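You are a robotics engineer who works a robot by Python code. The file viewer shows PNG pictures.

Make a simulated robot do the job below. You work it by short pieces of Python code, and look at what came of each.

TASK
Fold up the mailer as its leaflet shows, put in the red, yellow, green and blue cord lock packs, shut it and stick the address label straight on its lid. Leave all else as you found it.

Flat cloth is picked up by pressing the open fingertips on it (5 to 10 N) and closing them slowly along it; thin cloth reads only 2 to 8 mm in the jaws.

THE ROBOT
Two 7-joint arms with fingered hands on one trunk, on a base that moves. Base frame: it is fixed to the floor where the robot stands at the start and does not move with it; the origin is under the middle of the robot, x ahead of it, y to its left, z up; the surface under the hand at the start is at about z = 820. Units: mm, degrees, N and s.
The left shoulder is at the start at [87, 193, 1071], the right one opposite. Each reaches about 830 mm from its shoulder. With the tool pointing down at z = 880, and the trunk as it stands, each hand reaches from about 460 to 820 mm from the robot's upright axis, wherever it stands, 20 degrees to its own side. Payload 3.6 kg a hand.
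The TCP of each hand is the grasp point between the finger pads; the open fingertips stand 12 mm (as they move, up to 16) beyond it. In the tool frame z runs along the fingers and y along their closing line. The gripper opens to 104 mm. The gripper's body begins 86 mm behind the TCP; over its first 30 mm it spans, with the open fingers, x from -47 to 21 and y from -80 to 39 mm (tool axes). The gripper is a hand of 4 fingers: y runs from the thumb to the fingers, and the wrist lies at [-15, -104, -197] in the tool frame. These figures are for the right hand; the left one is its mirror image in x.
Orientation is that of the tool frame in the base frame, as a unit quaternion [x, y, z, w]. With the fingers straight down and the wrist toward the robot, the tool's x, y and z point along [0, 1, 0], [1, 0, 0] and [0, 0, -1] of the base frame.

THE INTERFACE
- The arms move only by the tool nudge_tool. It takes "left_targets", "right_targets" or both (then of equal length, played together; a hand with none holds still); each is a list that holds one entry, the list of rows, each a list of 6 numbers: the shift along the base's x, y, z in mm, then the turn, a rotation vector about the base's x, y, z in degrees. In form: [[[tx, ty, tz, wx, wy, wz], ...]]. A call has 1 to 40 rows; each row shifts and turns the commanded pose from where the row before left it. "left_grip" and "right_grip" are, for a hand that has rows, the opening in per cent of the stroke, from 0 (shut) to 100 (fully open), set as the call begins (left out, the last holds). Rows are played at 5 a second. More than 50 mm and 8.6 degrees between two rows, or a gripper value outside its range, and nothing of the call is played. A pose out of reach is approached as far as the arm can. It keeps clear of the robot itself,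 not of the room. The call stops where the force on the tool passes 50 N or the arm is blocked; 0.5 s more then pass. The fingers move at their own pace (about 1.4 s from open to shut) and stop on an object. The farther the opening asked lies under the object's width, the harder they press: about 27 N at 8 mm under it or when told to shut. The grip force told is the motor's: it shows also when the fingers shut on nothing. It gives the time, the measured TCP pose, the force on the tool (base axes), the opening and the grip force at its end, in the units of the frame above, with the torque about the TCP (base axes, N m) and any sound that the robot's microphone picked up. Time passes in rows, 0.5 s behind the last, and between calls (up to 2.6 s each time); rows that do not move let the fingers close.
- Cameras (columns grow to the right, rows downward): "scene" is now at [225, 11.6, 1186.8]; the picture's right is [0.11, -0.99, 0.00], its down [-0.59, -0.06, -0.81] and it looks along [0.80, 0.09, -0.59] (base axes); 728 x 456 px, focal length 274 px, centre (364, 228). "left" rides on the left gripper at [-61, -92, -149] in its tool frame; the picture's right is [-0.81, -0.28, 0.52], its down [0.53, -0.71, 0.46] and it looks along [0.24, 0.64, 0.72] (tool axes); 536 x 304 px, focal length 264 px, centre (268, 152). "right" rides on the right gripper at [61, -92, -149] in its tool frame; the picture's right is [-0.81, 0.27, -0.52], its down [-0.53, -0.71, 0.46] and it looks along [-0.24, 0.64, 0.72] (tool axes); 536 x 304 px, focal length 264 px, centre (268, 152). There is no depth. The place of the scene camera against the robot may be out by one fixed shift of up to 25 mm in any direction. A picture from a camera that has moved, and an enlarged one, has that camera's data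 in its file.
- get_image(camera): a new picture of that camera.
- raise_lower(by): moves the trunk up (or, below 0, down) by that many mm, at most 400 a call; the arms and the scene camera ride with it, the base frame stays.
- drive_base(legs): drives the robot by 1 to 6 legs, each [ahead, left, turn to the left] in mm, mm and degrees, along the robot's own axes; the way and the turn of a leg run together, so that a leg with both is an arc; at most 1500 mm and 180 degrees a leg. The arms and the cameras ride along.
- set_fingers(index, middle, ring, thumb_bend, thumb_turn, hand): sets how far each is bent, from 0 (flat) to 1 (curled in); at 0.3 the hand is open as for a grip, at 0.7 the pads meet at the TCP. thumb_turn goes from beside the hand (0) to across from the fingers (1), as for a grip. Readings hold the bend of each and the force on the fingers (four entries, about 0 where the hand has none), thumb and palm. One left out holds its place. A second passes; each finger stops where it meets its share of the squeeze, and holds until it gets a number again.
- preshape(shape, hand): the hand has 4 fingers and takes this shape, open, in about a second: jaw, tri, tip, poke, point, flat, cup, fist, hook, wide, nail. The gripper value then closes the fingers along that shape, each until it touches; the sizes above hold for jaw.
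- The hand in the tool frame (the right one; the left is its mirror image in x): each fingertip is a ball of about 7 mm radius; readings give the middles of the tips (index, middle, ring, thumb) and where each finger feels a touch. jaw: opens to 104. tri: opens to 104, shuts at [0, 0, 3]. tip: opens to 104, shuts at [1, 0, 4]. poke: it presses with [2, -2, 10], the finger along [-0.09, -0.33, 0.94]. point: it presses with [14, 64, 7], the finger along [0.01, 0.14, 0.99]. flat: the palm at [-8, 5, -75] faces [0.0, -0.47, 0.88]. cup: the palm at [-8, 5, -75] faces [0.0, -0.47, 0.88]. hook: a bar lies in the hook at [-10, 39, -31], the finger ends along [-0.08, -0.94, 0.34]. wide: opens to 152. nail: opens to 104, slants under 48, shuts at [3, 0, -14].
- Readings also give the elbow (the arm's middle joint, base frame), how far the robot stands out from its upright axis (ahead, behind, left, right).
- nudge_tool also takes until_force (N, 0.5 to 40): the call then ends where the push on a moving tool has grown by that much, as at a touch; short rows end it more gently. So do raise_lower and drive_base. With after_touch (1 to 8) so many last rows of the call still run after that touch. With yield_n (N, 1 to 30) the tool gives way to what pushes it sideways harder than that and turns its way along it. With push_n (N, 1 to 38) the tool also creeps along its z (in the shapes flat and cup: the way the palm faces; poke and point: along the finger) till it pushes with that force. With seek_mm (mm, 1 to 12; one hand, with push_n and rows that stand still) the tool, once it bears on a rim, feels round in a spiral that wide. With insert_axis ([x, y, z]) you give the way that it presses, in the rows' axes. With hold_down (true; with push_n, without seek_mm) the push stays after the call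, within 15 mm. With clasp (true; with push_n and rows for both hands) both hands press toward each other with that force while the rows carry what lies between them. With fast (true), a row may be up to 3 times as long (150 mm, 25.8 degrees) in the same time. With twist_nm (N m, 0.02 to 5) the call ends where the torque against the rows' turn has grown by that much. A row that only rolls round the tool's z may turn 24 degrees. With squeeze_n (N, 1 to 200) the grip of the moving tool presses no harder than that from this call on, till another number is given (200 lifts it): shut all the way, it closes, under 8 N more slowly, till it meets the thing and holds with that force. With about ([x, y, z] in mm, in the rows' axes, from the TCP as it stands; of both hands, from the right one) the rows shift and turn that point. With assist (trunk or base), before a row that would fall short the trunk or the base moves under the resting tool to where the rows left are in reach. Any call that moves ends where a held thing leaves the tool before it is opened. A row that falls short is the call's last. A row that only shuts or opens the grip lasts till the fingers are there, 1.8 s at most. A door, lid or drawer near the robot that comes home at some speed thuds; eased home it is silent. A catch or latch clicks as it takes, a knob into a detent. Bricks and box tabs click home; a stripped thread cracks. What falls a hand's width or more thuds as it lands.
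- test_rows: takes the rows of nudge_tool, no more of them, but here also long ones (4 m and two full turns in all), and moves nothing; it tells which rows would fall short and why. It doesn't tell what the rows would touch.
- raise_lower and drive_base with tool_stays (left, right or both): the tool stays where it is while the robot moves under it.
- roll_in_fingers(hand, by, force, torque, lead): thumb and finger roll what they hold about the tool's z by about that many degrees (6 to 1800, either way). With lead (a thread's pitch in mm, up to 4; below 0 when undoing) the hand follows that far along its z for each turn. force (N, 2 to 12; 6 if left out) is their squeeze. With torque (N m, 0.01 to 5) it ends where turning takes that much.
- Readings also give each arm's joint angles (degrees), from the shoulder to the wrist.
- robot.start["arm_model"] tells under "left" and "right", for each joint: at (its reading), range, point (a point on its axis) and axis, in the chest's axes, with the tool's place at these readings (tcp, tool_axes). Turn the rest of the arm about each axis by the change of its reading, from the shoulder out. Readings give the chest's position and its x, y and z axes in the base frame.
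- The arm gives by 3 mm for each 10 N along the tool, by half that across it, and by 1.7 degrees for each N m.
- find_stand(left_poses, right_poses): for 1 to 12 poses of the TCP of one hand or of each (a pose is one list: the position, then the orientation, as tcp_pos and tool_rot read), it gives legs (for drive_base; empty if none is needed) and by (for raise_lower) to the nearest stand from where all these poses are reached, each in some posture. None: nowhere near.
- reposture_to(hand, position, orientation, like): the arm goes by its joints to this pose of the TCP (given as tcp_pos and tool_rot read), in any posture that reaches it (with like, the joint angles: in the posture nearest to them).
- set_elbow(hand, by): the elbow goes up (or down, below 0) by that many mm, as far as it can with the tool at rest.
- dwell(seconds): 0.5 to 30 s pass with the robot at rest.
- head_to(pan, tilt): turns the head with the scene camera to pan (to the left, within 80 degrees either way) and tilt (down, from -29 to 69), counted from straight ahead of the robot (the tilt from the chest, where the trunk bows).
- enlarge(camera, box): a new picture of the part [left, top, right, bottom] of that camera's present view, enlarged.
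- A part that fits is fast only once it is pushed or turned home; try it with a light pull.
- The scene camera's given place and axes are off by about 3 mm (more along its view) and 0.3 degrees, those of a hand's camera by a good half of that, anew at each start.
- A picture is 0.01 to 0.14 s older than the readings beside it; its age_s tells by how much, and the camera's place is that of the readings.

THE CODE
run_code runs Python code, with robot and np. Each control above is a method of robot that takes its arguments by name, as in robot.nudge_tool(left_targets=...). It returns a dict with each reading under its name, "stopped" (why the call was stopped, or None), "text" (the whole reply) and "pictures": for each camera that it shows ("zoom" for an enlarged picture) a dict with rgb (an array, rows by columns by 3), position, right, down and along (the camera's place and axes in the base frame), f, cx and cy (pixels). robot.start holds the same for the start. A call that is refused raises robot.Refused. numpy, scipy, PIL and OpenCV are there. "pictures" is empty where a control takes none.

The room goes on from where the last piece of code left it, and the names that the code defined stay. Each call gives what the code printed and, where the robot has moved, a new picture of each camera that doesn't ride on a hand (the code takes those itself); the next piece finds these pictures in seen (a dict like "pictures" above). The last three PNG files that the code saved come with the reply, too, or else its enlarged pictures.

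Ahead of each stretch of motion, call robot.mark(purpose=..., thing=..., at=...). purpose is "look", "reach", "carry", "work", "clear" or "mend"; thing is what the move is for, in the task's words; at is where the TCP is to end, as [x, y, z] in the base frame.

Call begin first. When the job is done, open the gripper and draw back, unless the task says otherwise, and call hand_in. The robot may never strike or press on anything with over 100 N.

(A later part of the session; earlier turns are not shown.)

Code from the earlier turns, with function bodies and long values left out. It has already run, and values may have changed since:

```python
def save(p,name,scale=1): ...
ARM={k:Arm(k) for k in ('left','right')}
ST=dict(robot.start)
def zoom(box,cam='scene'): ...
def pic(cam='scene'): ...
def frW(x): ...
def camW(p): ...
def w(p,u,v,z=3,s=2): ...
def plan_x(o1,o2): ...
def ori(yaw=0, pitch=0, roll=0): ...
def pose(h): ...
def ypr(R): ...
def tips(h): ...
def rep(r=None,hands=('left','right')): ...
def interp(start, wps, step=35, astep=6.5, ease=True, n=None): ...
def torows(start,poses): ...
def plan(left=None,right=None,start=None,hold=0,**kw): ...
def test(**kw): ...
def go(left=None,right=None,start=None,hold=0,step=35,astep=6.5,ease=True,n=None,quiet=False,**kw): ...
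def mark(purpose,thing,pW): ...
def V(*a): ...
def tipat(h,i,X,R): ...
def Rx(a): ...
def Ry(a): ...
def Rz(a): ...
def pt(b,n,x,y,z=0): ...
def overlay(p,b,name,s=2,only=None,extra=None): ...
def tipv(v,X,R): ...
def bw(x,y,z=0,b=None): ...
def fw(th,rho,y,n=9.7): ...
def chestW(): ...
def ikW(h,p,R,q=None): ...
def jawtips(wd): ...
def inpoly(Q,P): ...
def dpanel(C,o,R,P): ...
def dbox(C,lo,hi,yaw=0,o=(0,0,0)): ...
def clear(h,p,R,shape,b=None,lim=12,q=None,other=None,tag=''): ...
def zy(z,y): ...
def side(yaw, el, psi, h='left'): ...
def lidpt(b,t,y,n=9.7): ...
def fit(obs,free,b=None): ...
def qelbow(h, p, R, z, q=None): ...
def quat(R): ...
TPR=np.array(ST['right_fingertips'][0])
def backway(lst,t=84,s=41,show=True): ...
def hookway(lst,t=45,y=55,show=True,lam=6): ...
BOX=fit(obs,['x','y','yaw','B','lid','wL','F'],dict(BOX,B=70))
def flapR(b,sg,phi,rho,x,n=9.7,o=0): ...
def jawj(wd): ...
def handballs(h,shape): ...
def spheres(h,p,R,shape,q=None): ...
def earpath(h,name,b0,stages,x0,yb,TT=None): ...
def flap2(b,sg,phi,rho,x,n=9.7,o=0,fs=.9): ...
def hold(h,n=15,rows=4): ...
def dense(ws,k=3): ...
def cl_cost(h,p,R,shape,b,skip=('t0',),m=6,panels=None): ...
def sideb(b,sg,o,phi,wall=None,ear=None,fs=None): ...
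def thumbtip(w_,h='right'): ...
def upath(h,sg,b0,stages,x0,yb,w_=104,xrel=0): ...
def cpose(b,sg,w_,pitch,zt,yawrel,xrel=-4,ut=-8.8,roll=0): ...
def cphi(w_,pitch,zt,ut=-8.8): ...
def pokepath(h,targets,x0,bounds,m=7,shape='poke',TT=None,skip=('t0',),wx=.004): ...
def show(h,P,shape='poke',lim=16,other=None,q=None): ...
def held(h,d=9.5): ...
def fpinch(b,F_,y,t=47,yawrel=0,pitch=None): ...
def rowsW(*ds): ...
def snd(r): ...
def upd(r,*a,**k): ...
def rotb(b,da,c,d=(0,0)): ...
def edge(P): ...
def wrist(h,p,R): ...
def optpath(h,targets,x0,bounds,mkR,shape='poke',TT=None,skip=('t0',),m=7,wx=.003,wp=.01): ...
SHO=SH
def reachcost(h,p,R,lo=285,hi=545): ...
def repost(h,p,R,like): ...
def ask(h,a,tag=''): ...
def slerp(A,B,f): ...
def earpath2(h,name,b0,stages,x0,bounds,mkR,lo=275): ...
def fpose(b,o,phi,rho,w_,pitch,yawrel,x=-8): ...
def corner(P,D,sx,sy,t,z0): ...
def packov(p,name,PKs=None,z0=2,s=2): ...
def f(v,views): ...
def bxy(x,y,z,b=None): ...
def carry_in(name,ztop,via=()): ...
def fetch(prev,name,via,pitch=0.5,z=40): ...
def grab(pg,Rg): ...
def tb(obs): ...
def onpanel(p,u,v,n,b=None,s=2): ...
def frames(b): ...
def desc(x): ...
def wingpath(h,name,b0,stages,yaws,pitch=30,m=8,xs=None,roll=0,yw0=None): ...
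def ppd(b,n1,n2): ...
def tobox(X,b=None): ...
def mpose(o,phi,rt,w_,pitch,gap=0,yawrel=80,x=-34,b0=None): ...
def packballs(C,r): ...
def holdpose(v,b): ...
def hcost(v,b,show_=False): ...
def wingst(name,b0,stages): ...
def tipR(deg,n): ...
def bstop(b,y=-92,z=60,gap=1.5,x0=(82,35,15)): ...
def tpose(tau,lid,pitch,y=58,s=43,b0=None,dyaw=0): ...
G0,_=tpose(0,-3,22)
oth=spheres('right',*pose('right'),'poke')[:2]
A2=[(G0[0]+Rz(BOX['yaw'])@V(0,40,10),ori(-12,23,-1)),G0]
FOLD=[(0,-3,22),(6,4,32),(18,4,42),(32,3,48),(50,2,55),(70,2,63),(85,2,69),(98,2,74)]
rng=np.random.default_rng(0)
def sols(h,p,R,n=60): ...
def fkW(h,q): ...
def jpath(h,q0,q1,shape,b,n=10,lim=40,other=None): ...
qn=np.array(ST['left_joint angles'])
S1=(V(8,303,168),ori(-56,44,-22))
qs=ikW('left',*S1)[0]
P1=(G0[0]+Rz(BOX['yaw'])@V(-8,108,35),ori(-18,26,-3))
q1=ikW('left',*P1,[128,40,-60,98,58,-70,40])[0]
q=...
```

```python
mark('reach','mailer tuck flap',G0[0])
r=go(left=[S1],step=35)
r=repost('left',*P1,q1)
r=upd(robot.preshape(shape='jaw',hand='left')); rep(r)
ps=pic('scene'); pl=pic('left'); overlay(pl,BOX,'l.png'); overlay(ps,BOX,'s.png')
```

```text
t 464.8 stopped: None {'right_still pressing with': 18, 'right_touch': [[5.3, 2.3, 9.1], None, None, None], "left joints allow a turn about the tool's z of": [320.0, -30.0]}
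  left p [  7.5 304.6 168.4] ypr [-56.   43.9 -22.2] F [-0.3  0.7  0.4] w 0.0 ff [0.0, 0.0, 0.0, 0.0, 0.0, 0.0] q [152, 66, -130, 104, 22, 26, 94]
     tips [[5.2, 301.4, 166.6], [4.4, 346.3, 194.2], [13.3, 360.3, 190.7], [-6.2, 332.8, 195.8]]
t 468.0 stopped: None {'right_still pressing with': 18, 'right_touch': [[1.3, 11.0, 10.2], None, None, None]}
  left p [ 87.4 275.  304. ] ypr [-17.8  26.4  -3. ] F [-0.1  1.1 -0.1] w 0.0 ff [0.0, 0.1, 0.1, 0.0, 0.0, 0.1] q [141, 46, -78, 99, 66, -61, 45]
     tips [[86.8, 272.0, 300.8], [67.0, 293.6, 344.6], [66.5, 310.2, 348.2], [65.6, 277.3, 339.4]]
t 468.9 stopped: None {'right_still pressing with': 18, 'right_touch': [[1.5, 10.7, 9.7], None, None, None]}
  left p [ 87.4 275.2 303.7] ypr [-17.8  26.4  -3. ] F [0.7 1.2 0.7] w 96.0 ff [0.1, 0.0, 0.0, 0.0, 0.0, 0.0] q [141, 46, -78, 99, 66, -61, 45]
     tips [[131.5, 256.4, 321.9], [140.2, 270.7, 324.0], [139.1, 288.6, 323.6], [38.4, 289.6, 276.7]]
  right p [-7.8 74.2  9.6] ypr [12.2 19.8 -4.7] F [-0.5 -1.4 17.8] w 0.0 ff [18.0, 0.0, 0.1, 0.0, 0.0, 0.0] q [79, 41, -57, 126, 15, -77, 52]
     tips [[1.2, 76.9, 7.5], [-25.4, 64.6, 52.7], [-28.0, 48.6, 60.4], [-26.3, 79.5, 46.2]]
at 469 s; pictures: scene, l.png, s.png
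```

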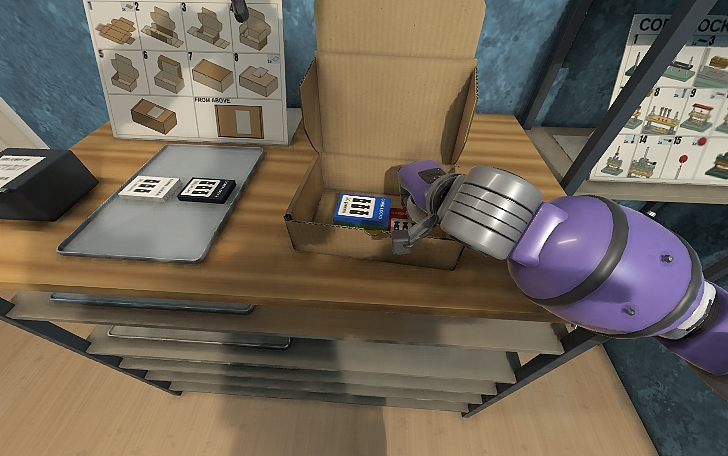

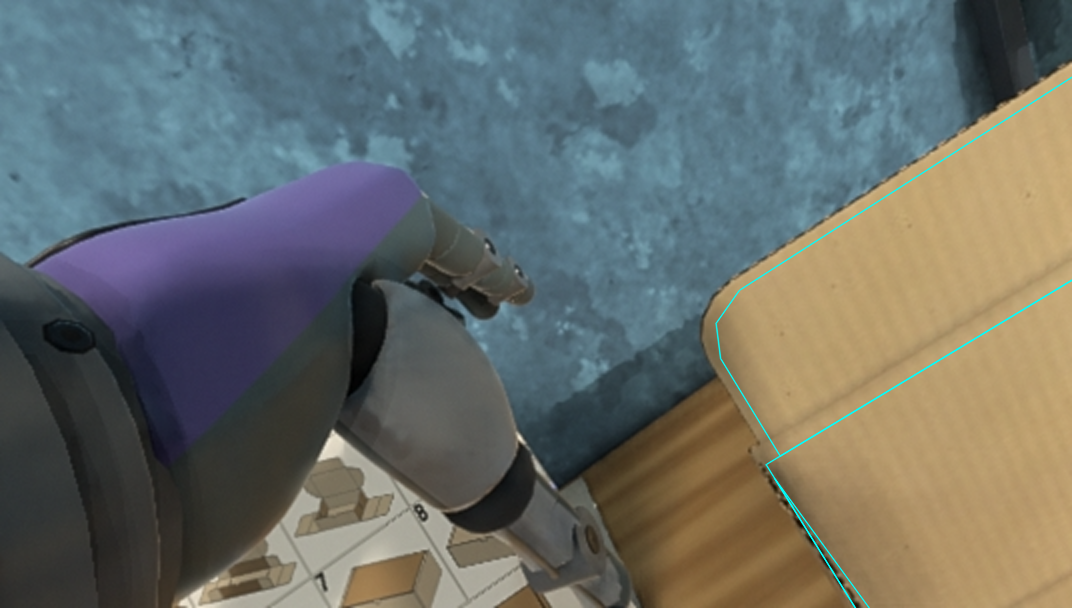

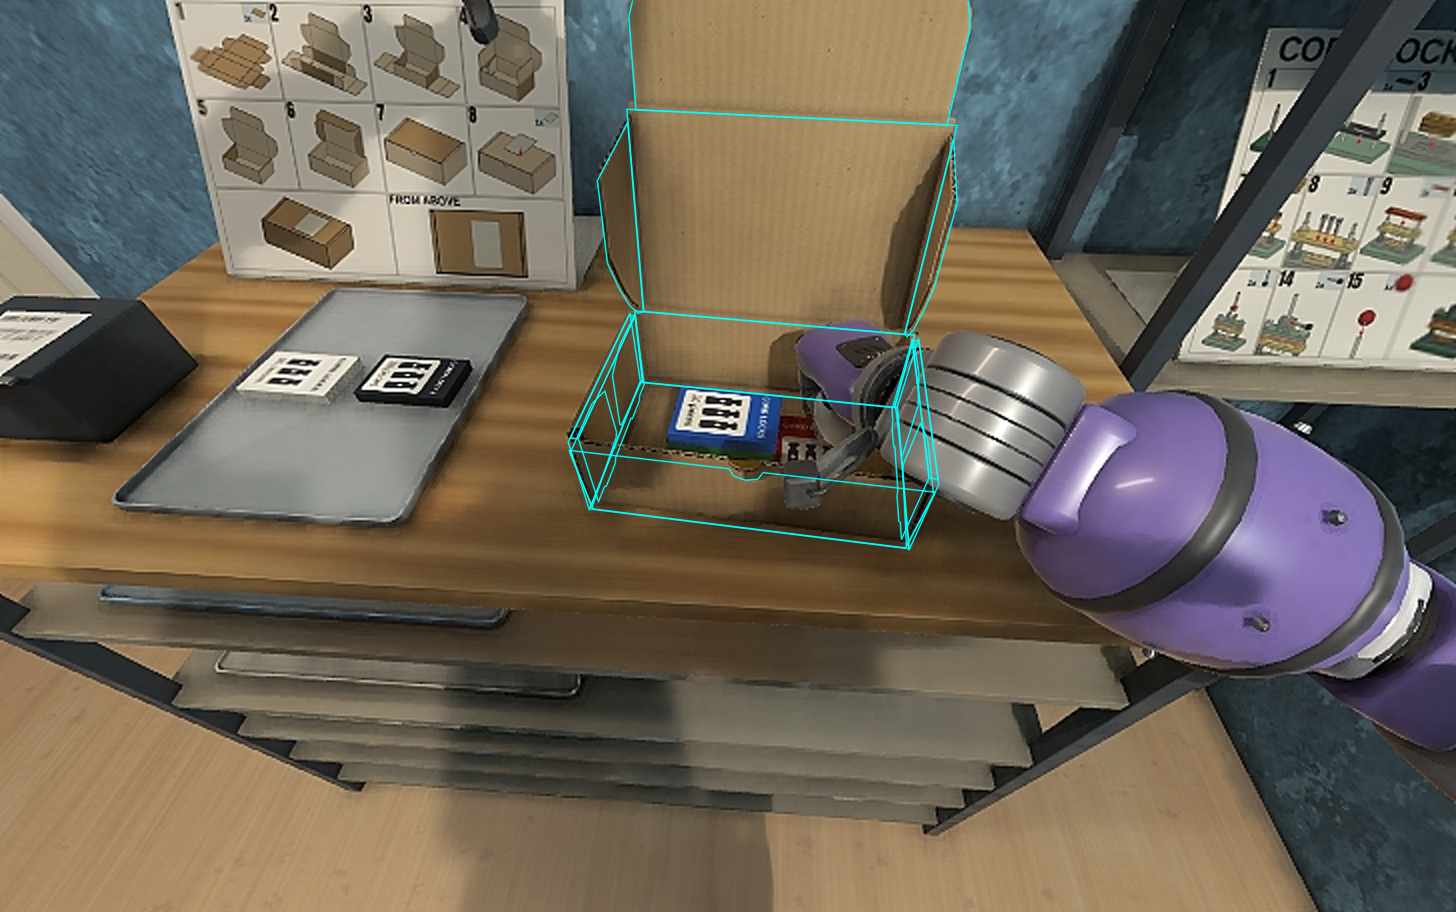

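```python
z=zoom([270,20,500,170]); z2=zoom([270,190,490,290]); save(z,'z.png',2); save(z2,'z2.png',2); save(pic('right'),'r.png',2)
print(ST['right_bend'],ST['right_fingertips'],ST['left_fingertips'],ST['left_gripper_width'])
```

```text
[0.63, 0.93, 0.95, 1.0, 1.0] [[0.9, 8.1, 5.1], [-9.2, -3.7, -46.5], [-24.8, -7.1, -54.6], [6.1, -3.4, -40.8]] [[-5.3, 50.7, 5.1], [10.8, 55.5, 4.2], [27.5, 49.9, 0.9], [0.2, -57.8, 1.5]] 96.0
at 469 s; pictures: z.png, z2.png, r.png
```

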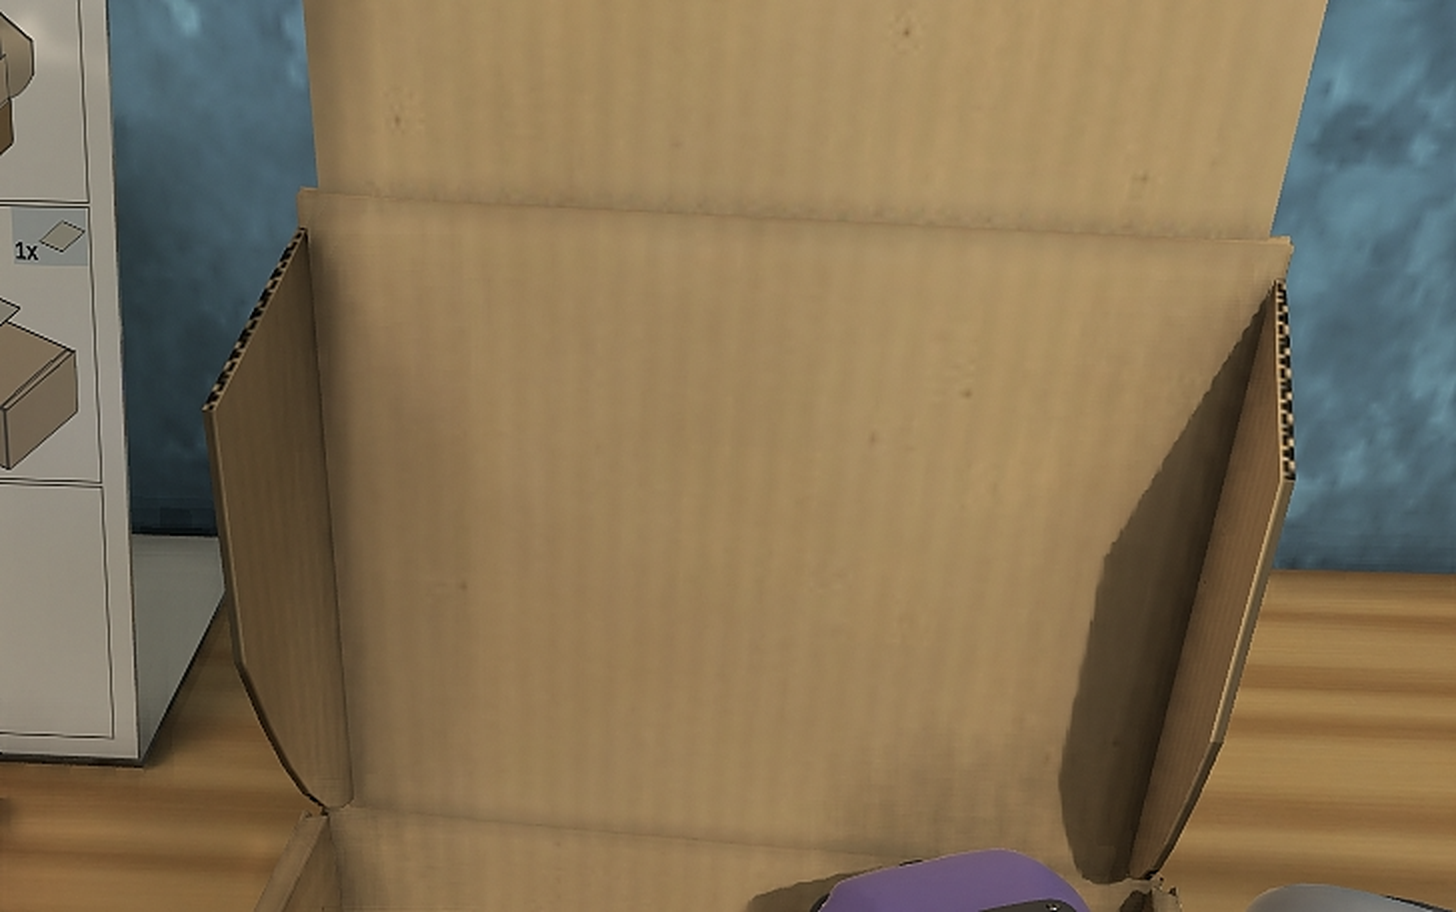

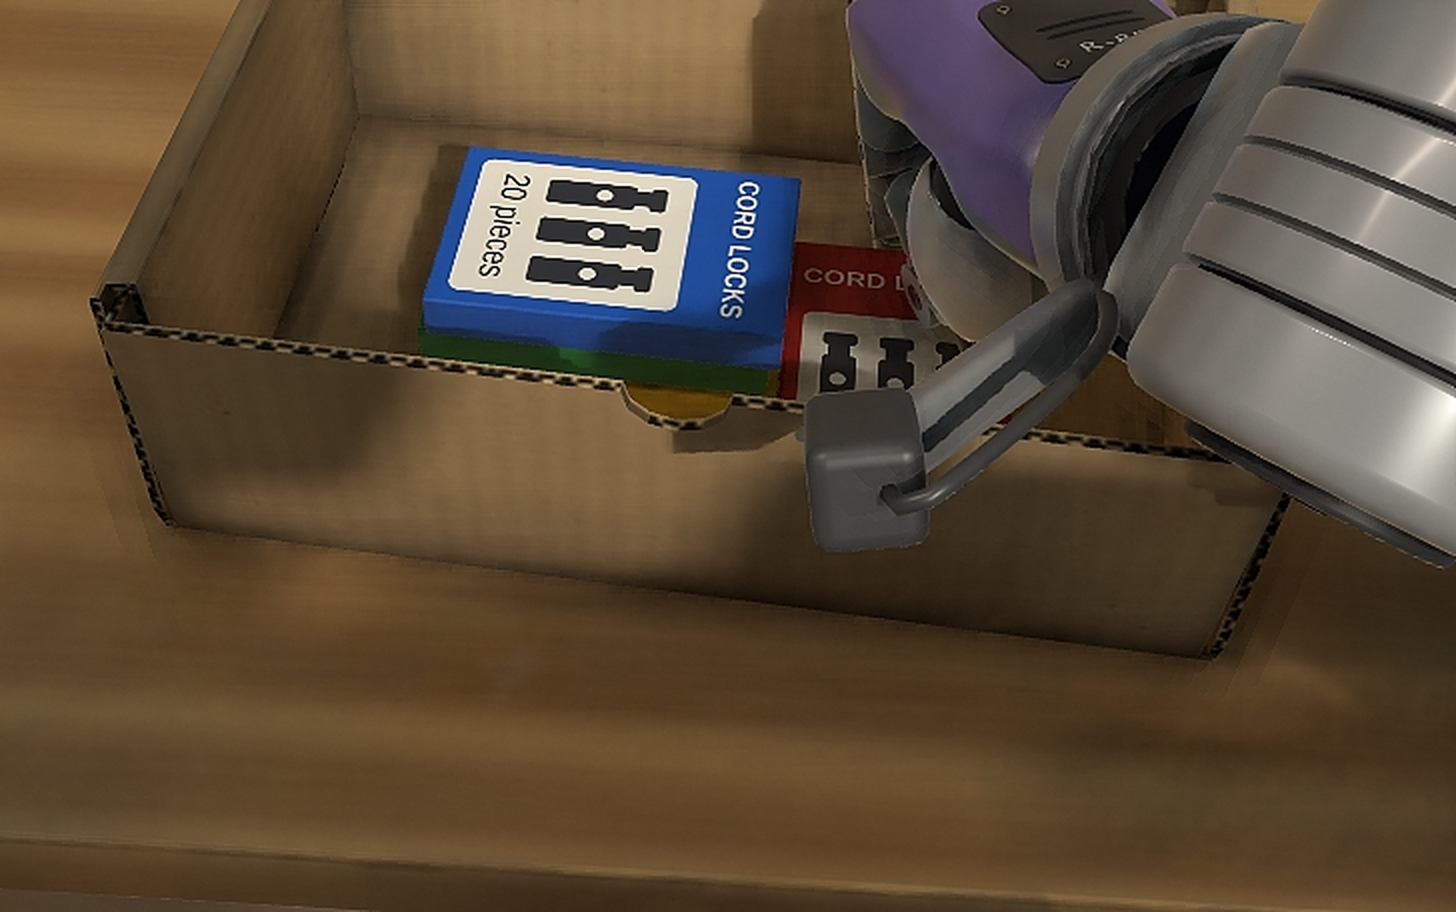

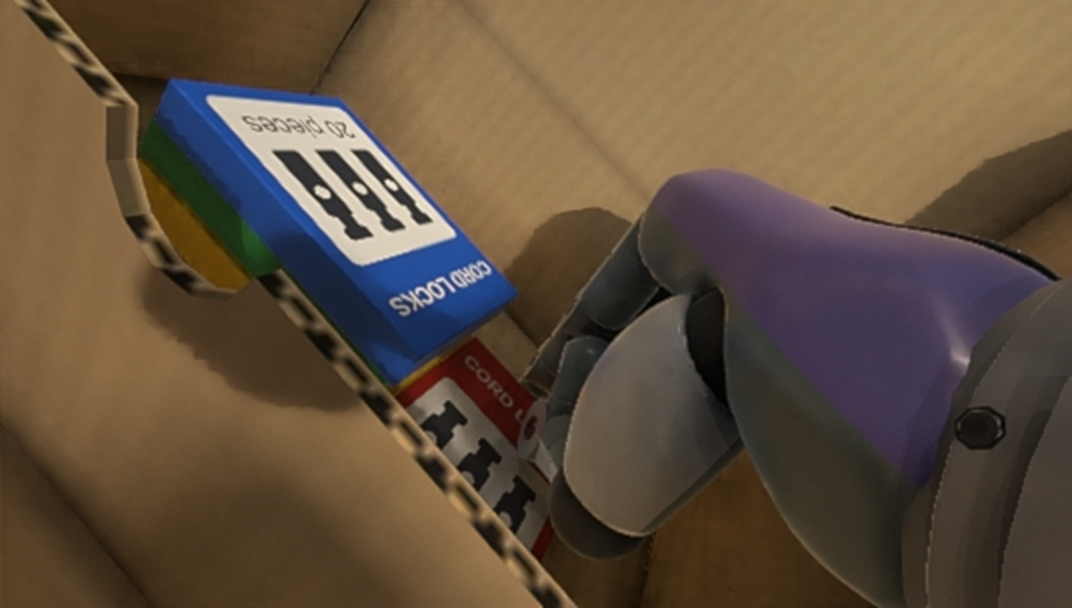

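```python
obs=[(z2,168,523,'base',-76.3,121.2),(z2,1213,657,'base',-76.3,-121.2),(z2,107,324,'F',-75.2,118.6),(z2,624,385,'F',-75.2,11),(z2,732,399,'F',-75.2,-11),
(z,301,190,'lid',151,110.6),(z,1293,240,'lid',151,-110.6),(z,209,408,'wL',120.5,65.5),(z,1289,478,'wR',120.5,-65.5),(pl,750,450,'lid',151,110.6)]
b=fit(obs,['x','y','yaw','lid','wL','wR','F'])
BOX.update({k:b[k] for k in('x','y','yaw','lid','wL','wR','F')})
clear('right',*pose('right'),'poke',BOX,lim=30)
for y in(-100,-92,-85):
    P=bstop(BOX,y); show('right',[P],lim=25); print(np.linalg.norm(wrist('right',*P[0])-SHO['right']))
```

```text
{'x': -31.6, 'y': 127.0, 'yaw': -9.8, 'lid': -2.7, 'wL': 87.4, 'wR': 92.2, 'F': 85.2} res mm [0.4, 0.4, 0.7, 0.1, 0.4, 0.6, 0.2, 0.5, 0.6, 1.4]
 r p [-8, 74, 10] q [79, 41, -57, 126, 15, -77, 52]  t0/base:-2 t0/table:0 flange/sR:8 flange/iR:9 flange/F:13 flange/oR:14 th/base:15 f0/base:15 flange/eFR:15 f1/B:16 f0/table:16 th/table:17 f2/B:18 f2/lid:23 f1/lid:24 palm/sR:24 palm/iR:24 palm/wR:25 t3/base:26 t3/table:27 t2/iR:29 palm/oR:30
[67. 34. 36.][40. 13. 60.] r p [42, 10, 61] q [91, 40, -44, 60, 129, -74, -42]  t0/B:-1 th/eBR:3 t0/lid:4 th/oR:4 th/B:5 f0/B:5 f0/lid:5 t3/B:8 f0/wR:8 t3/eBR:9 th/sR:9 t0/wR:9 t3/oR:10 th/wR:11 th/lid:13 t0/eBR:13 f0/eBR:13 th/iR:13 t0/iR:14 t3/wR:14 t3/lid:15 t3/sR:15 t0/oR:17 t3/iR:18 f0/iR:18 f0/oR:19 t0/sR:19 f0/sR:19 f1/lid:23 f1/B:24
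549.266922722918
[69. 14. 32.][42. 21. 60.] r p [44, 19, 62] q [106, 30, -52, 44, 116, -90, -43]  t0/B:-1 th/B:1 th/lid:3 th/wR:3 t0/lid:4 f0/B:5 f0/lid:5 th/eBR:5 t3/lid:6 t3/wR:7 th/oR:8 t3/B:11 th/sR:11 th/iR:12 t3/eBR:15 t3/oR:17 t0/wR:17 f0/wR:18 t3/sR:19 t0/iR:20 t3/iR:20 t0/eBR:21 palm/lid:23 f1/lid:24 t0/oR:24 f0/eBR:25
577.7391533084457
[70.  8. 31.][43. 28. 60.] r p [46, 26, 62] q [110, 25, -54, 38, 112, -95, -45]  t0/B:-1 th/lid:0 th/wR:2 th/B:4 t0/lid:4 f0/B:5 f0/lid:5 t3/lid:6 th/eBR:9 t3/wR:9 t3/B:13 th/oR:13 th/sR:14 th/iR:14 t3/eBR:20 palm/lid:23 t3/oR:23 t3/sR:23 t3/iR:23 f1/lid:24 t0/wR:24
585.7843667474892
at 469 s; pictures: none, as the robot has not moved
```

```python
PBS=bstop(BOX,-102,60,gap=2); RB=PBS[0][1]; print(PBS[2],tobox(PBS[3]))
xb=tobox(PBS[3])
def rt(x,y,z,R): return tipv(TPR,bxy(x,y,z),R)
p0,R0=pose('right')
RW_=[(p0-R0[:,2]*14,R0),rt(22,-44,62,ori(14,21,-3)),rt(-4,-58,104,ori(20,24,2)),rt(-10,-115,112,ori(35,28,12)),rt(18,-172,104,ori(52,32,25)),rt(82,-165,76,ori(64,34,33)),rt(xb[0]+6,-130,63,RB),PBS[0]]
q=None
for p,R in interp(pose('right'),RW_,n=22): q=clear('right',p,R,'poke',BOX,lim=14,q=q)
test(right=RW_,step=40,astep=8)
```

```text
[64.1 28.3 35.9] [  90.8 -102.    60.3]
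 r p [-12, 74, 20] q [80, 41, -56, 127, 16, -79, 52]  t0/base:9 t0/table:10
 r p [-15, 76, 42] q [82, 42, -54, 129, 19, -81, 52]  
 r p [-18, 78, 64] q [84, 42, -53, 131, 23, -82, 51]  
 r p [-30, 74, 82] q [84, 46, -49, 134, 27, -79, 51]  
 r p [-42, 69, 100] q [84, 49, -46, 137, 32, -76, 51]  
 r p [-49, 59, 108] q [82, 55, -43, 138, 38, -69, 49]  f2/wR:10
 r p [-52, 47, 109] q [79, 60, -40, 137, 45, -59, 46]  f2/wR:-1
 r p [-55, 34, 111] q [76, 66, -38, 135, 52, -50, 41]  f2/wR:0 f1/wR:6
 r p [-59, 21, 113] q [74, 71, -37, 133, 62, -41, 34]  f1/wR:3 f2/wR:12
 r p [-60, 9, 113] q [74, 75, -38, 129, 75, -34, 23]  f1/wR:8
 r p [-56, -4, 112] q [74, 77, -38, 124, 91, -31, 7]  
 r p [-52, -16, 110] q [72, 76, -37, 119, 107, -32, -8]  
 r p [-49, -28, 108] q [70, 75, -35, 113, 119, -37, -20]  
 r p [-45, -40, 106] q [69, 72, -32, 107, 127, -43, -29]  
 r p [-36, -49, 102] q [71, 68, -32, 99, 130, -51, -33]  
 r p [-16, -50, 94] q [76, 61, -34, 89, 130, -59, -35]  
 r p [3, -51, 85] q [81, 55, -35, 78, 130, -67, -38]  
 r p [23, -53, 77] q [86, 48, -37, 65, 130, -75, -42]  
 r p [34, -35, 70] q [91, 44, -41, 60, 127, -78, -41]  
 r p [43, -16, 63] q [94, 40, -43, 56, 125, -79, -40]  t0/B:7 t0/eBR:8 t0/oR:11 wrist/post:12 f0/B:13
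 r p [43, 0, 62] q [93, 39, -43, 59, 124, -77, -39]  t0/B:1 t0/lid:6 f0/B:7 f0/lid:7 t0/eBR:7 t0/wR:8 f0/wR:9 f0/eBR:11 th/eBR:12 th/oR:12 t0/oR:12 t0/iR:13 th/B:14
 r p [42, 8, 61] q [92, 39, -44, 60, 124, -76, -38]  t0/B:-1 f0/B:5 t0/lid:5 f0/lid:5 th/eBR:5 th/oR:5 th/B:6 t0/wR:9 f0/wR:9 t3/B:10 th/sR:10 t3/eBR:11 t0/eBR:12 t3/oR:12 th/wR:12 f0/eBR:13 th/lid:14 t0/iR:14
every row is in reach
right fingertips at the last pose, as now bent (base frame): [[469.0, -580.0, 869.0], [476.0, -626.0, 896.0], [486.0, -641.0, 892.0], [466.0, -615.0, 901.0]]
at 469 s; pictures: scene
```

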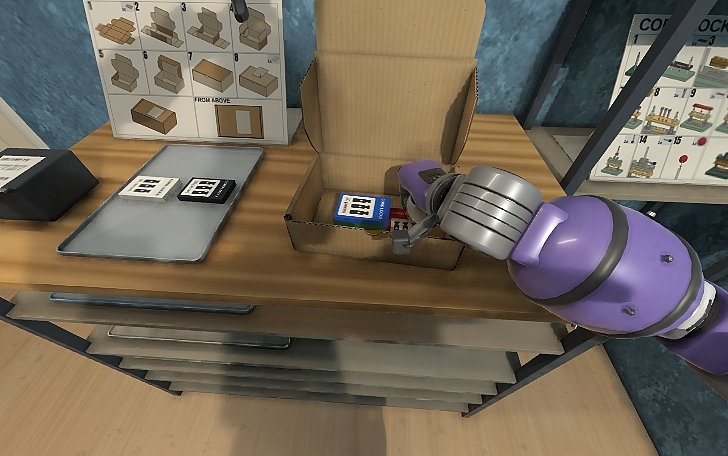

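```python
G0,_=tpose(0,-3,22)
RW_=[(p0-R0[:,2]*14,R0),rt(18,-44,62,ori(14,21,-3)),rt(-22,-56,108,ori(18,23,1)),rt(-30,-118,116,ori(30,26,8)),rt(5,-172,106,ori(46,30,22)),rt(50,-168,88,ori(54,31,29))]
q=None; worst=[]
for p,R in interp(pose('right'),RW_,n=16): q=clear('right',p,R,'poke',BOX,lim=18,q=q)
A2=[(G0[0]+Rz(BOX['yaw'])@V(0,45,12),ori(-13,23,-1)),G0]
q=None
for (p,R),wd in zip(interp(pose('left'),A2,n=5),(80,55,52,52,52)): q=clear('left',p,R,wd,BOX,lim=20,q=q)
test(left=A2,right=RW_,step=40,astep=8)
```

```text
r p [-12, 74, 21] q [80, 41, -56, 128, 16, -79, 52]  t0/base:10 t0/table:11 flange/sR:18
 r p [-18, 77, 45] q [82, 42, -54, 130, 20, -81, 52]  
 r p [-26, 78, 68] q [84, 43, -52, 133, 23, -82, 52]  
 r p [-42, 76, 87] q [84, 45, -49, 137, 27, -83, 53]  
 r p [-59, 74, 105] q [85, 48, -46, 140, 31, -83, 53]  
 r p [-68, 59, 112] q [82, 54, -42, 142, 38, -75, 52]  
 r p [-74, 40, 115] q [77, 63, -37, 141, 45, -62, 48]  
 r p [-80, 20, 117] q [73, 72, -34, 140, 54, -49, 43]  
 r p [-78, 4, 117] q [71, 78, -33, 135, 65, -38, 34]  
 r p [-72, -9, 114] q [70, 80, -35, 130, 81, -32, 19]  
 r p [-66, -22, 112] q [69, 81, -35, 124, 100, -30, 0]  
 r p [-60, -35, 109] q [67, 79, -33, 117, 117, -33, -16]  
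 r p [-52, -47, 106] q [66, 76, -31, 110, 126, -40, -26]  
 r p [-32, -48, 98] q [71, 68, -32, 101, 126, -49, -29]  
 r p [-17, -50, 92] q [74, 63, -33, 93, 127, -55, -31]  
 r p [-10, -50, 89] q [76, 60, -33, 89, 127, -58, -32]  
 l p [89, 260, 299] q [141, 44, -79, 99, 64, -63, 49]  
 l p [91, 230, 288] q [141, 38, -81, 98, 61, -66, 54]  
 l p [91, 199, 279] q [142, 32, -82, 96, 58, -70, 59]  t0/tuck:19
 l p [87, 176, 272] q [142, 28, -83, 96, 56, -73, 63]  f1/tuck:18 t1/tuck:18 t2/tuck:18 t0/tuck:18 f0/tuck:18
 l p [85, 166, 269] q [142, 26, -84, 95, 55, -74, 64]  f1/tuck:18 t1/tuck:18 t2/tuck:18 t0/tuck:18 f0/tuck:18 f2/tuck:19
every row is in reach
left fingertips at the last pose, as now bent (base frame): [[579.0, -462.0, 1106.0], [588.0, -447.0, 1108.0], [591.0, -432.0, 1111.0], [481.0, -422.0, 1067.0]]
right fingertips at the last pose, as now bent (base frame): [[410.0, -630.0, 897.0], [404.0, -675.0, 926.0], [411.0, -692.0, 923.0], [396.0, -662.0, 930.0]]
at 469 s; pictures: scene
```

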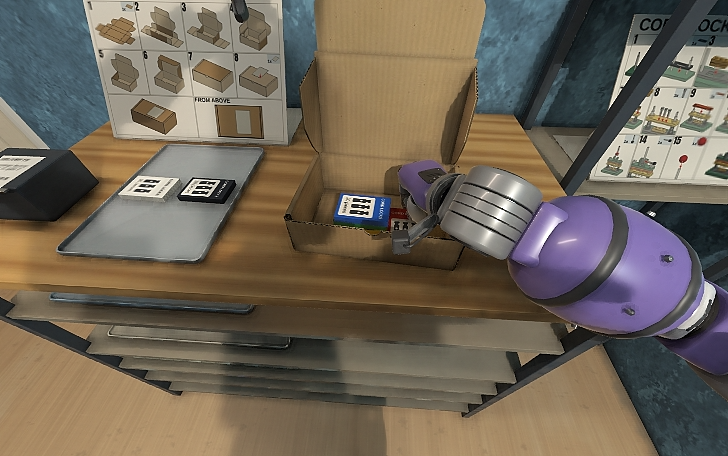

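```python
mark('reach','mailer tuck flap',G0[0])
r=go(left=A2,right=RW_,start=held('right',7),step=36,astep=7,left_grip=50,squeeze_n=12)
ps=pic('scene'); pl=pic('left'); pr=pic('right'); overlay(pl,BOX,'l.png'); overlay(pr,BOX,'r.png')
z2=zoom([270,150,490,290]); overlay(z2,BOX,'z2.png')
```

```text
t 472.9 stopped: None {"left joints allow a turn about the tool's z of": [110.0, -100.0], "right joints allow a turn about the tool's z of": [210.0, -70.0]}
  left p [ 86.5 164.8 272.2] ypr [-10.3  21.9   0. ] F [-1.   0.4  0.1] w 51.4 ff [0.0, 0.0, 0.0, 0.0, 0.0, 0.0] q [142, 26, -83, 95, 56, -74, 64]
     tips [[116.7, 152.9, 280.6], [120.2, 169.7, 280.9], [121.9, 185.6, 284.5], [56.0, 170.8, 256.2]]
  right p [-13.5 -50.7  82.6] ypr [54.2 29.7 28.8] F [ 0.5 -0.7  0. ] w 0.0 ff [0.0, 0.1, 0.0, 0.0, 0.0, 0.1] q [76, 60, -33, 89, 126, -59, -32]
     tips [[-16.1, -47.7, 82.1], [-7.3, -87.6, 111.9], [1.8, -102.8, 109.1], [-19.2, -76.2, 114.8]]
at 473 s; pictures: scene, l.png, r.png, z2.png
```

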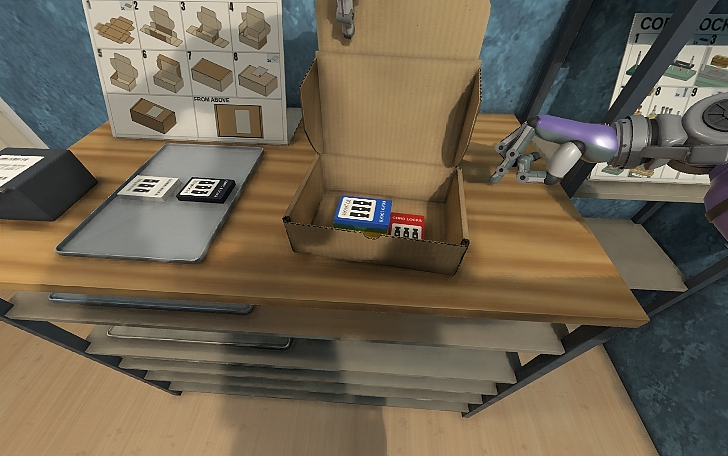

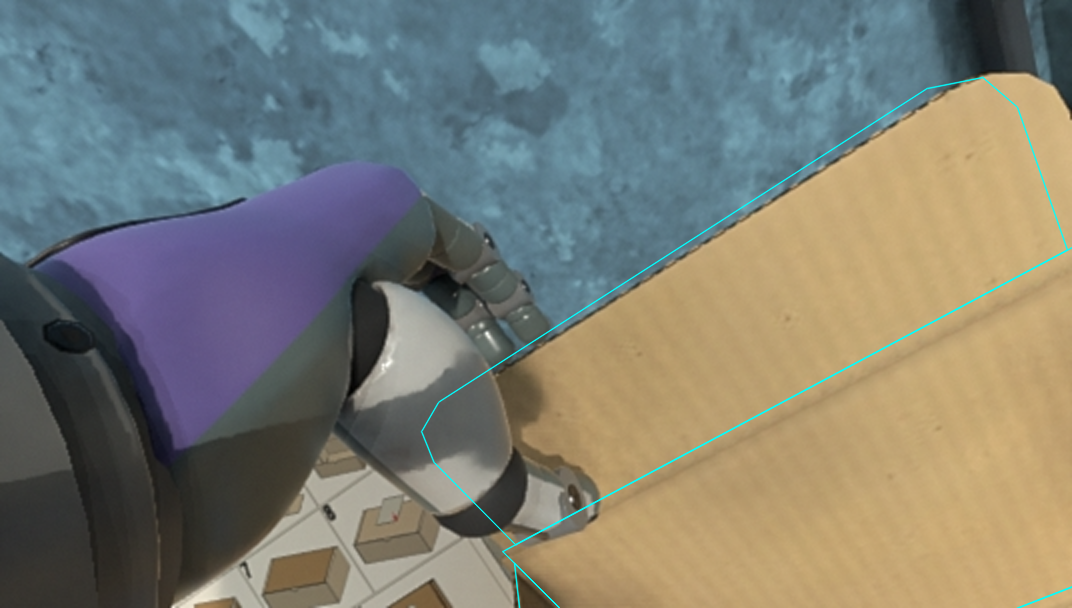

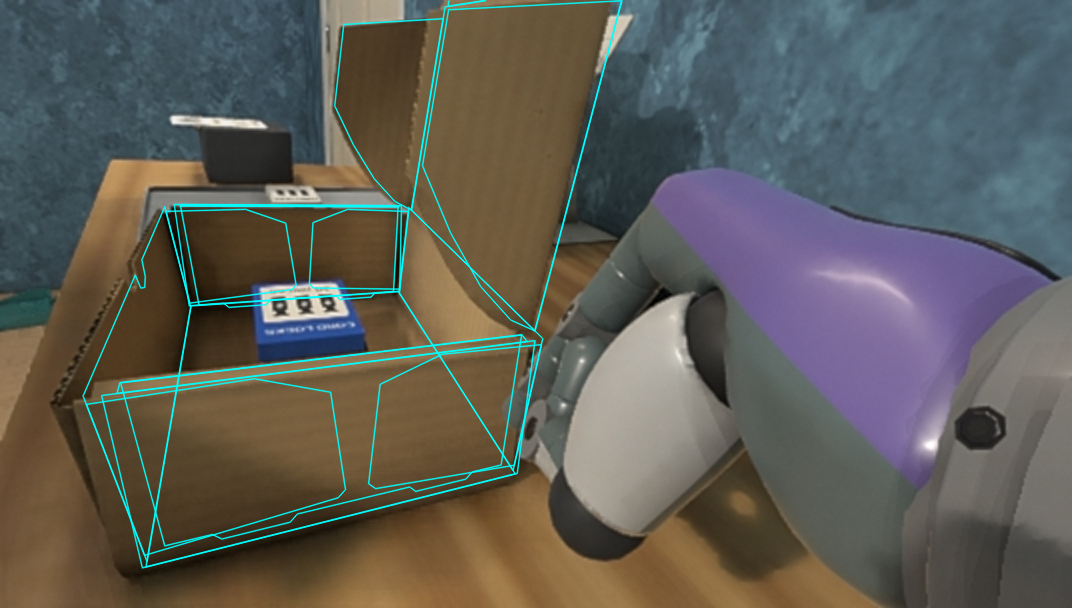

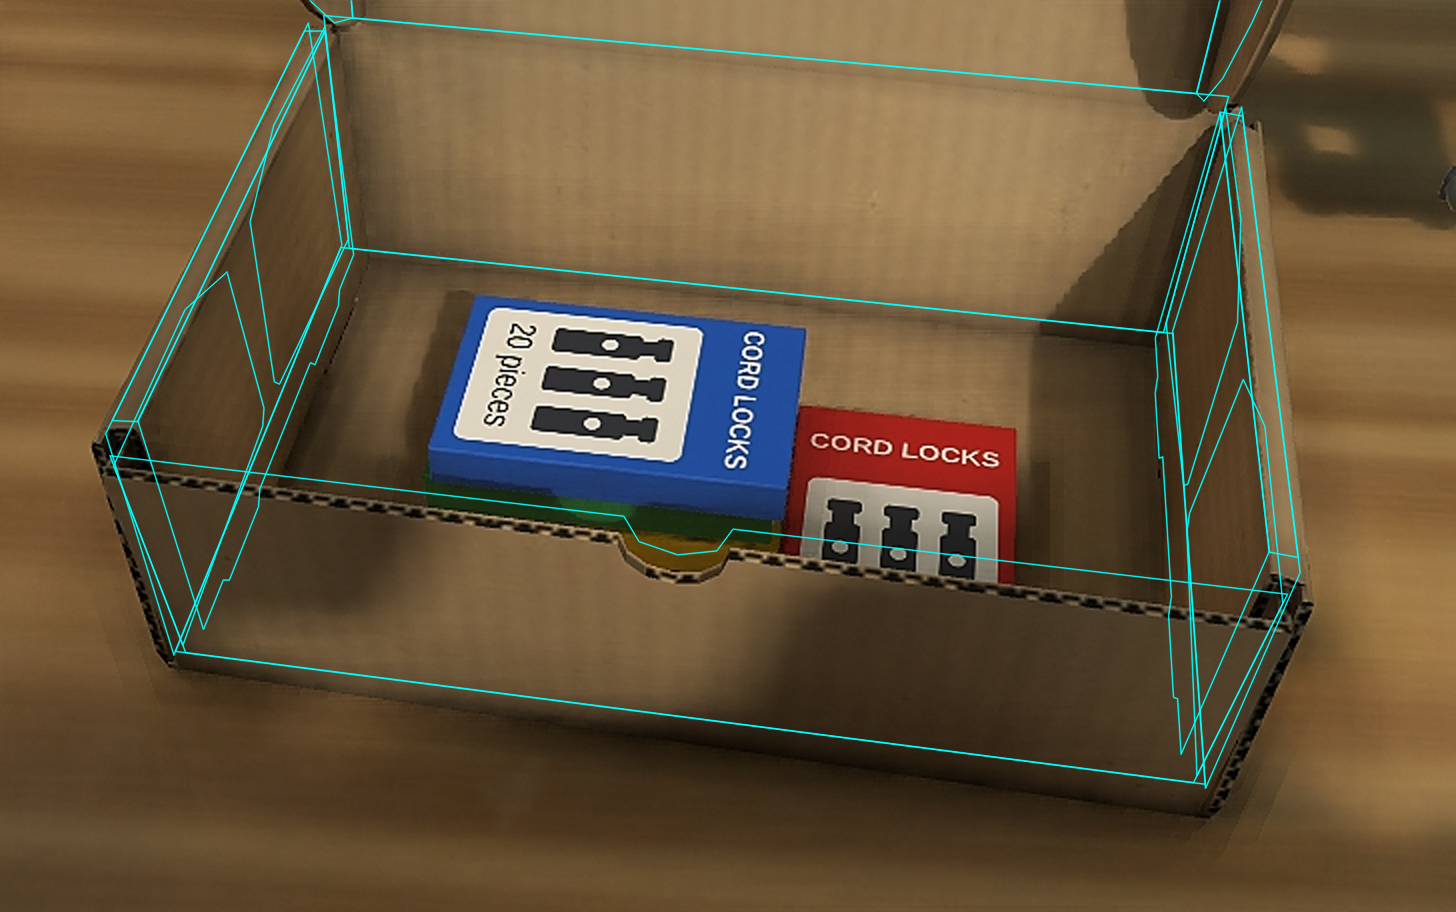

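```python
z=zoom([270,20,500,170]); save(z,'z.png',2)
obs=[(z2,173,664,'base',-76.3,121.2),(z2,1211,815,'base',-76.3,-121.2),(z2,108,470,'F',-75.2,118.6),(z2,621,540,'F',-75.2,11),(z2,729,554,'F',-75.2,-11),(z2,1293,627,'F',-75.2,-118.6),
(pr,127,575,'base',-77.4,-121.2),(pr,55,402,'F',-75.2,-118.6),(pr,343,25,'wL',120.5,65.5),(pr,335,105,'wL',66,65.5)]
b=fit(obs,['x','y','yaw','F','lid'])
BOX.update({k:b[k] for k in('x','y','yaw','F','lid')})
overlay(z,BOX,'z.png'); overlay(pl,BOX,'l.png'); overlay(pr,BOX,'r.png')
```

```text
{'x': -35.3, 'y': 126.0, 'yaw': -10.5, 'F': 83.5, 'lid': -3.3} res mm [1.6, 2.8, 0.5, 0.5, 0.8, 0.6, 1.0, 0.7, 3.3, 1.4]
at 473 s; pictures: z.png, l.png, r.png
```

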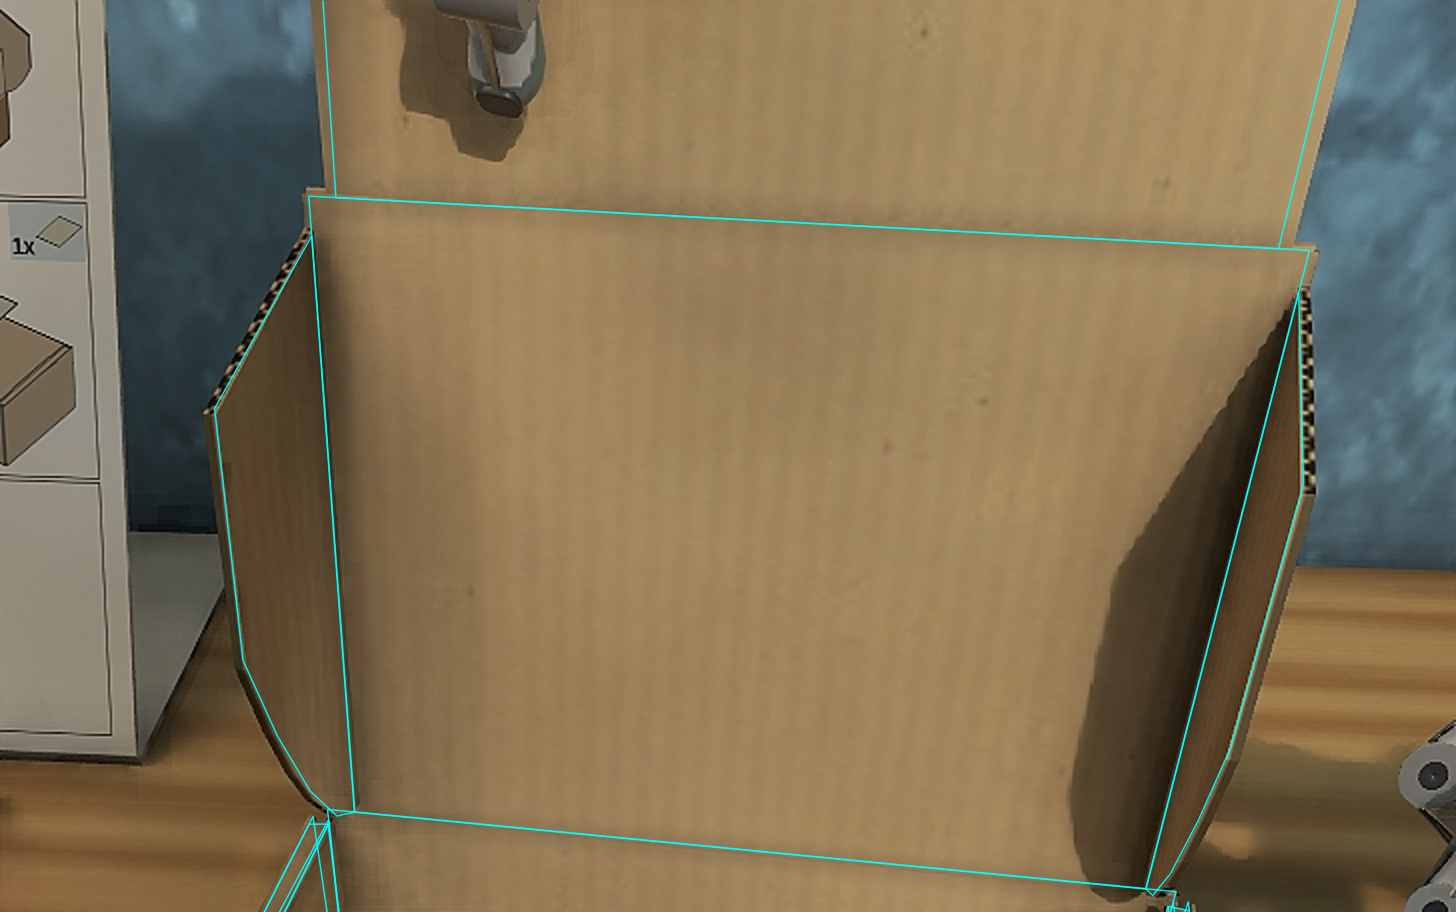

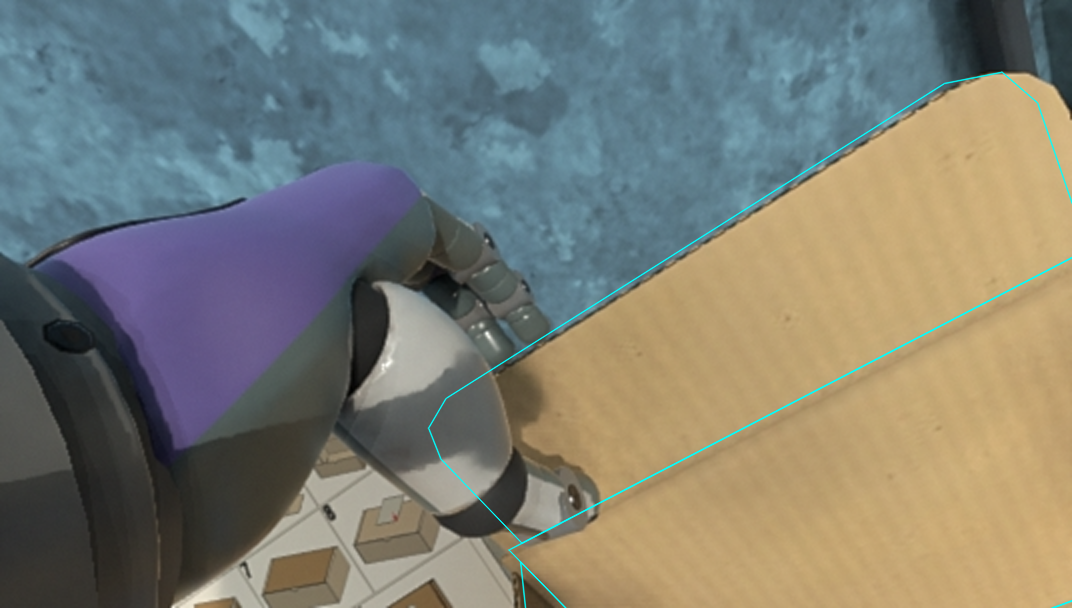

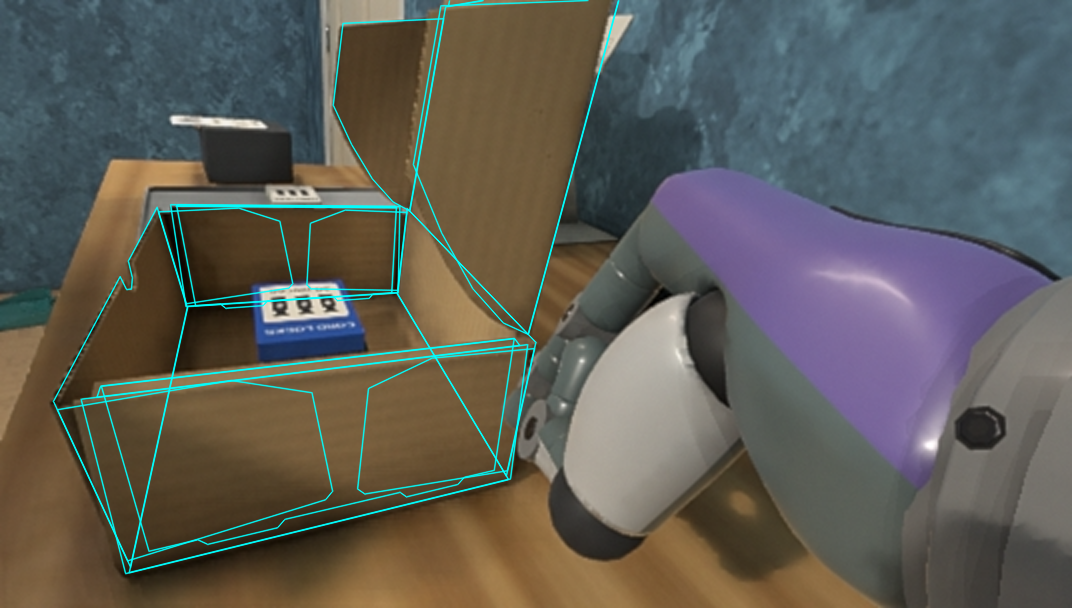

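```python
BOX.update(lid=-2.3,F=84)
for h in SHO: SHO[h]=ikW(h,*pose(h))[2][1]
print(SHO)
PBS=bstop(BOX,-102,60,gap=2.5); RB=PBS[0][1]; xb=tobox(PBS[3]); print(PBS[2],xb)
RW2=[rt(88,-148,72,ori(59,31,33)),rt(xb[0]+5,-124,62,RB),PBS[0]]
q=None
for p,R in interp(pose('right'),RW2,n=7): q=clear('right',p,R,'poke',BOX,lim=14,q=q)
G0,_=tpose(0,-1.5,22); print(G0[0])
mark('reach','mailer tuck flap',G0[0])
r=go(left=[G0],right=RW2,n=9,left_grip=0,squeeze_n=12)
ps=pic('scene'); pl=pic('left'); pr=pic('right'); overlay(pl,BOX,'l.png'); overlay(pr,BOX,'r.png')
z=zoom([380,90,560,220]); overlay(z,BOX,'z.png')
```

```text
{'left': array([-469.5,  359.9,  247.1]), 'right': array([-474.9,  -25.3,  247.1])}
[67.6 33.5 34.5] [  91.3 -102.    60.3]
 r p [-5, -48, 80] q [78, 58, -34, 85, 126, -62, -33]  
 r p [13, -43, 76] q [82, 53, -36, 78, 125, -66, -35]  
 r p [27, -36, 72] q [85, 48, -37, 70, 125, -71, -37]  
 r p [33, -26, 67] q [88, 44, -38, 64, 126, -75, -40]  t0/eBR:10 t0/B:11 t0/oR:11
 r p [39, -15, 63] q [90, 40, -39, 58, 126, -79, -43]  t0/B:5 t0/eBR:7 t0/oR:11 f0/B:12 f0/eBR:14
 r p [38, 0, 61] q [89, 40, -39, 60, 125, -77, -42]  t0/B:1 t0/lid:6 f0/B:7 f0/lid:7 t0/eBR:8 t0/wR:9 f0/wR:9 f0/eBR:11 th/eBR:12 th/oR:12 t0/oR:13 t0/iR:13 th/B:14
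 r p [38, 6, 61] q [89, 39, -39, 61, 125, -76, -41]  t0/B:0 f0/B:5 t0/lid:5 f0/lid:5 th/eBR:6 th/oR:6 th/B:7 f0/wR:8 t0/wR:9 t3/B:11 t3/eBR:11 t0/eBR:12 t3/oR:12 th/sR:12 f0/eBR:13 th/wR:13
[ 77.1 164.2 270.1]
t 475.2 stopped: None {'left_touch': [[-6.2, -0.8, 2.5], [11.1, -1.3, 1.2], [28.6, -0.7, 0.6], [0.1, -5.9, 4.7]], "left joints allow a turn about the tool's z of": [120.0, -110.0], "right joints allow a turn about the tool's z of": [170.0, -30.0]}
  left p [ 74.2 164.3 267.6] ypr [-10.   21.6   0.2] F [-0.2 -0.4  0. ] w 0.6 ff [4.7, 1.7, 2.5, 0.0, 9.4, 0.1] q [142, 27, -83, 97, 56, -76, 65]
     tips [[77.3, 158.4, 264.3], [81.6, 174.6, 266.6], [84.8, 191.0, 267.2], [65.5, 165.3, 260.5]]
  right p [37.   8.3 62.8] ypr [67.7 33.6 34.4] F [-0.   0.3 -0.2] w 0.0 ff [0.0, 0.1, 0.1, 0.0, 0.0, 0.1] q [88, 39, -38, 62, 124, -76, -41]
     tips [[33.8, 10.8, 62.7], [52.2, -29.1, 87.9], [63.9, -41.8, 83.1], [38.5, -20.7, 92.4]]
at 475 s; pictures: scene, l.png, r.png, z.png
```

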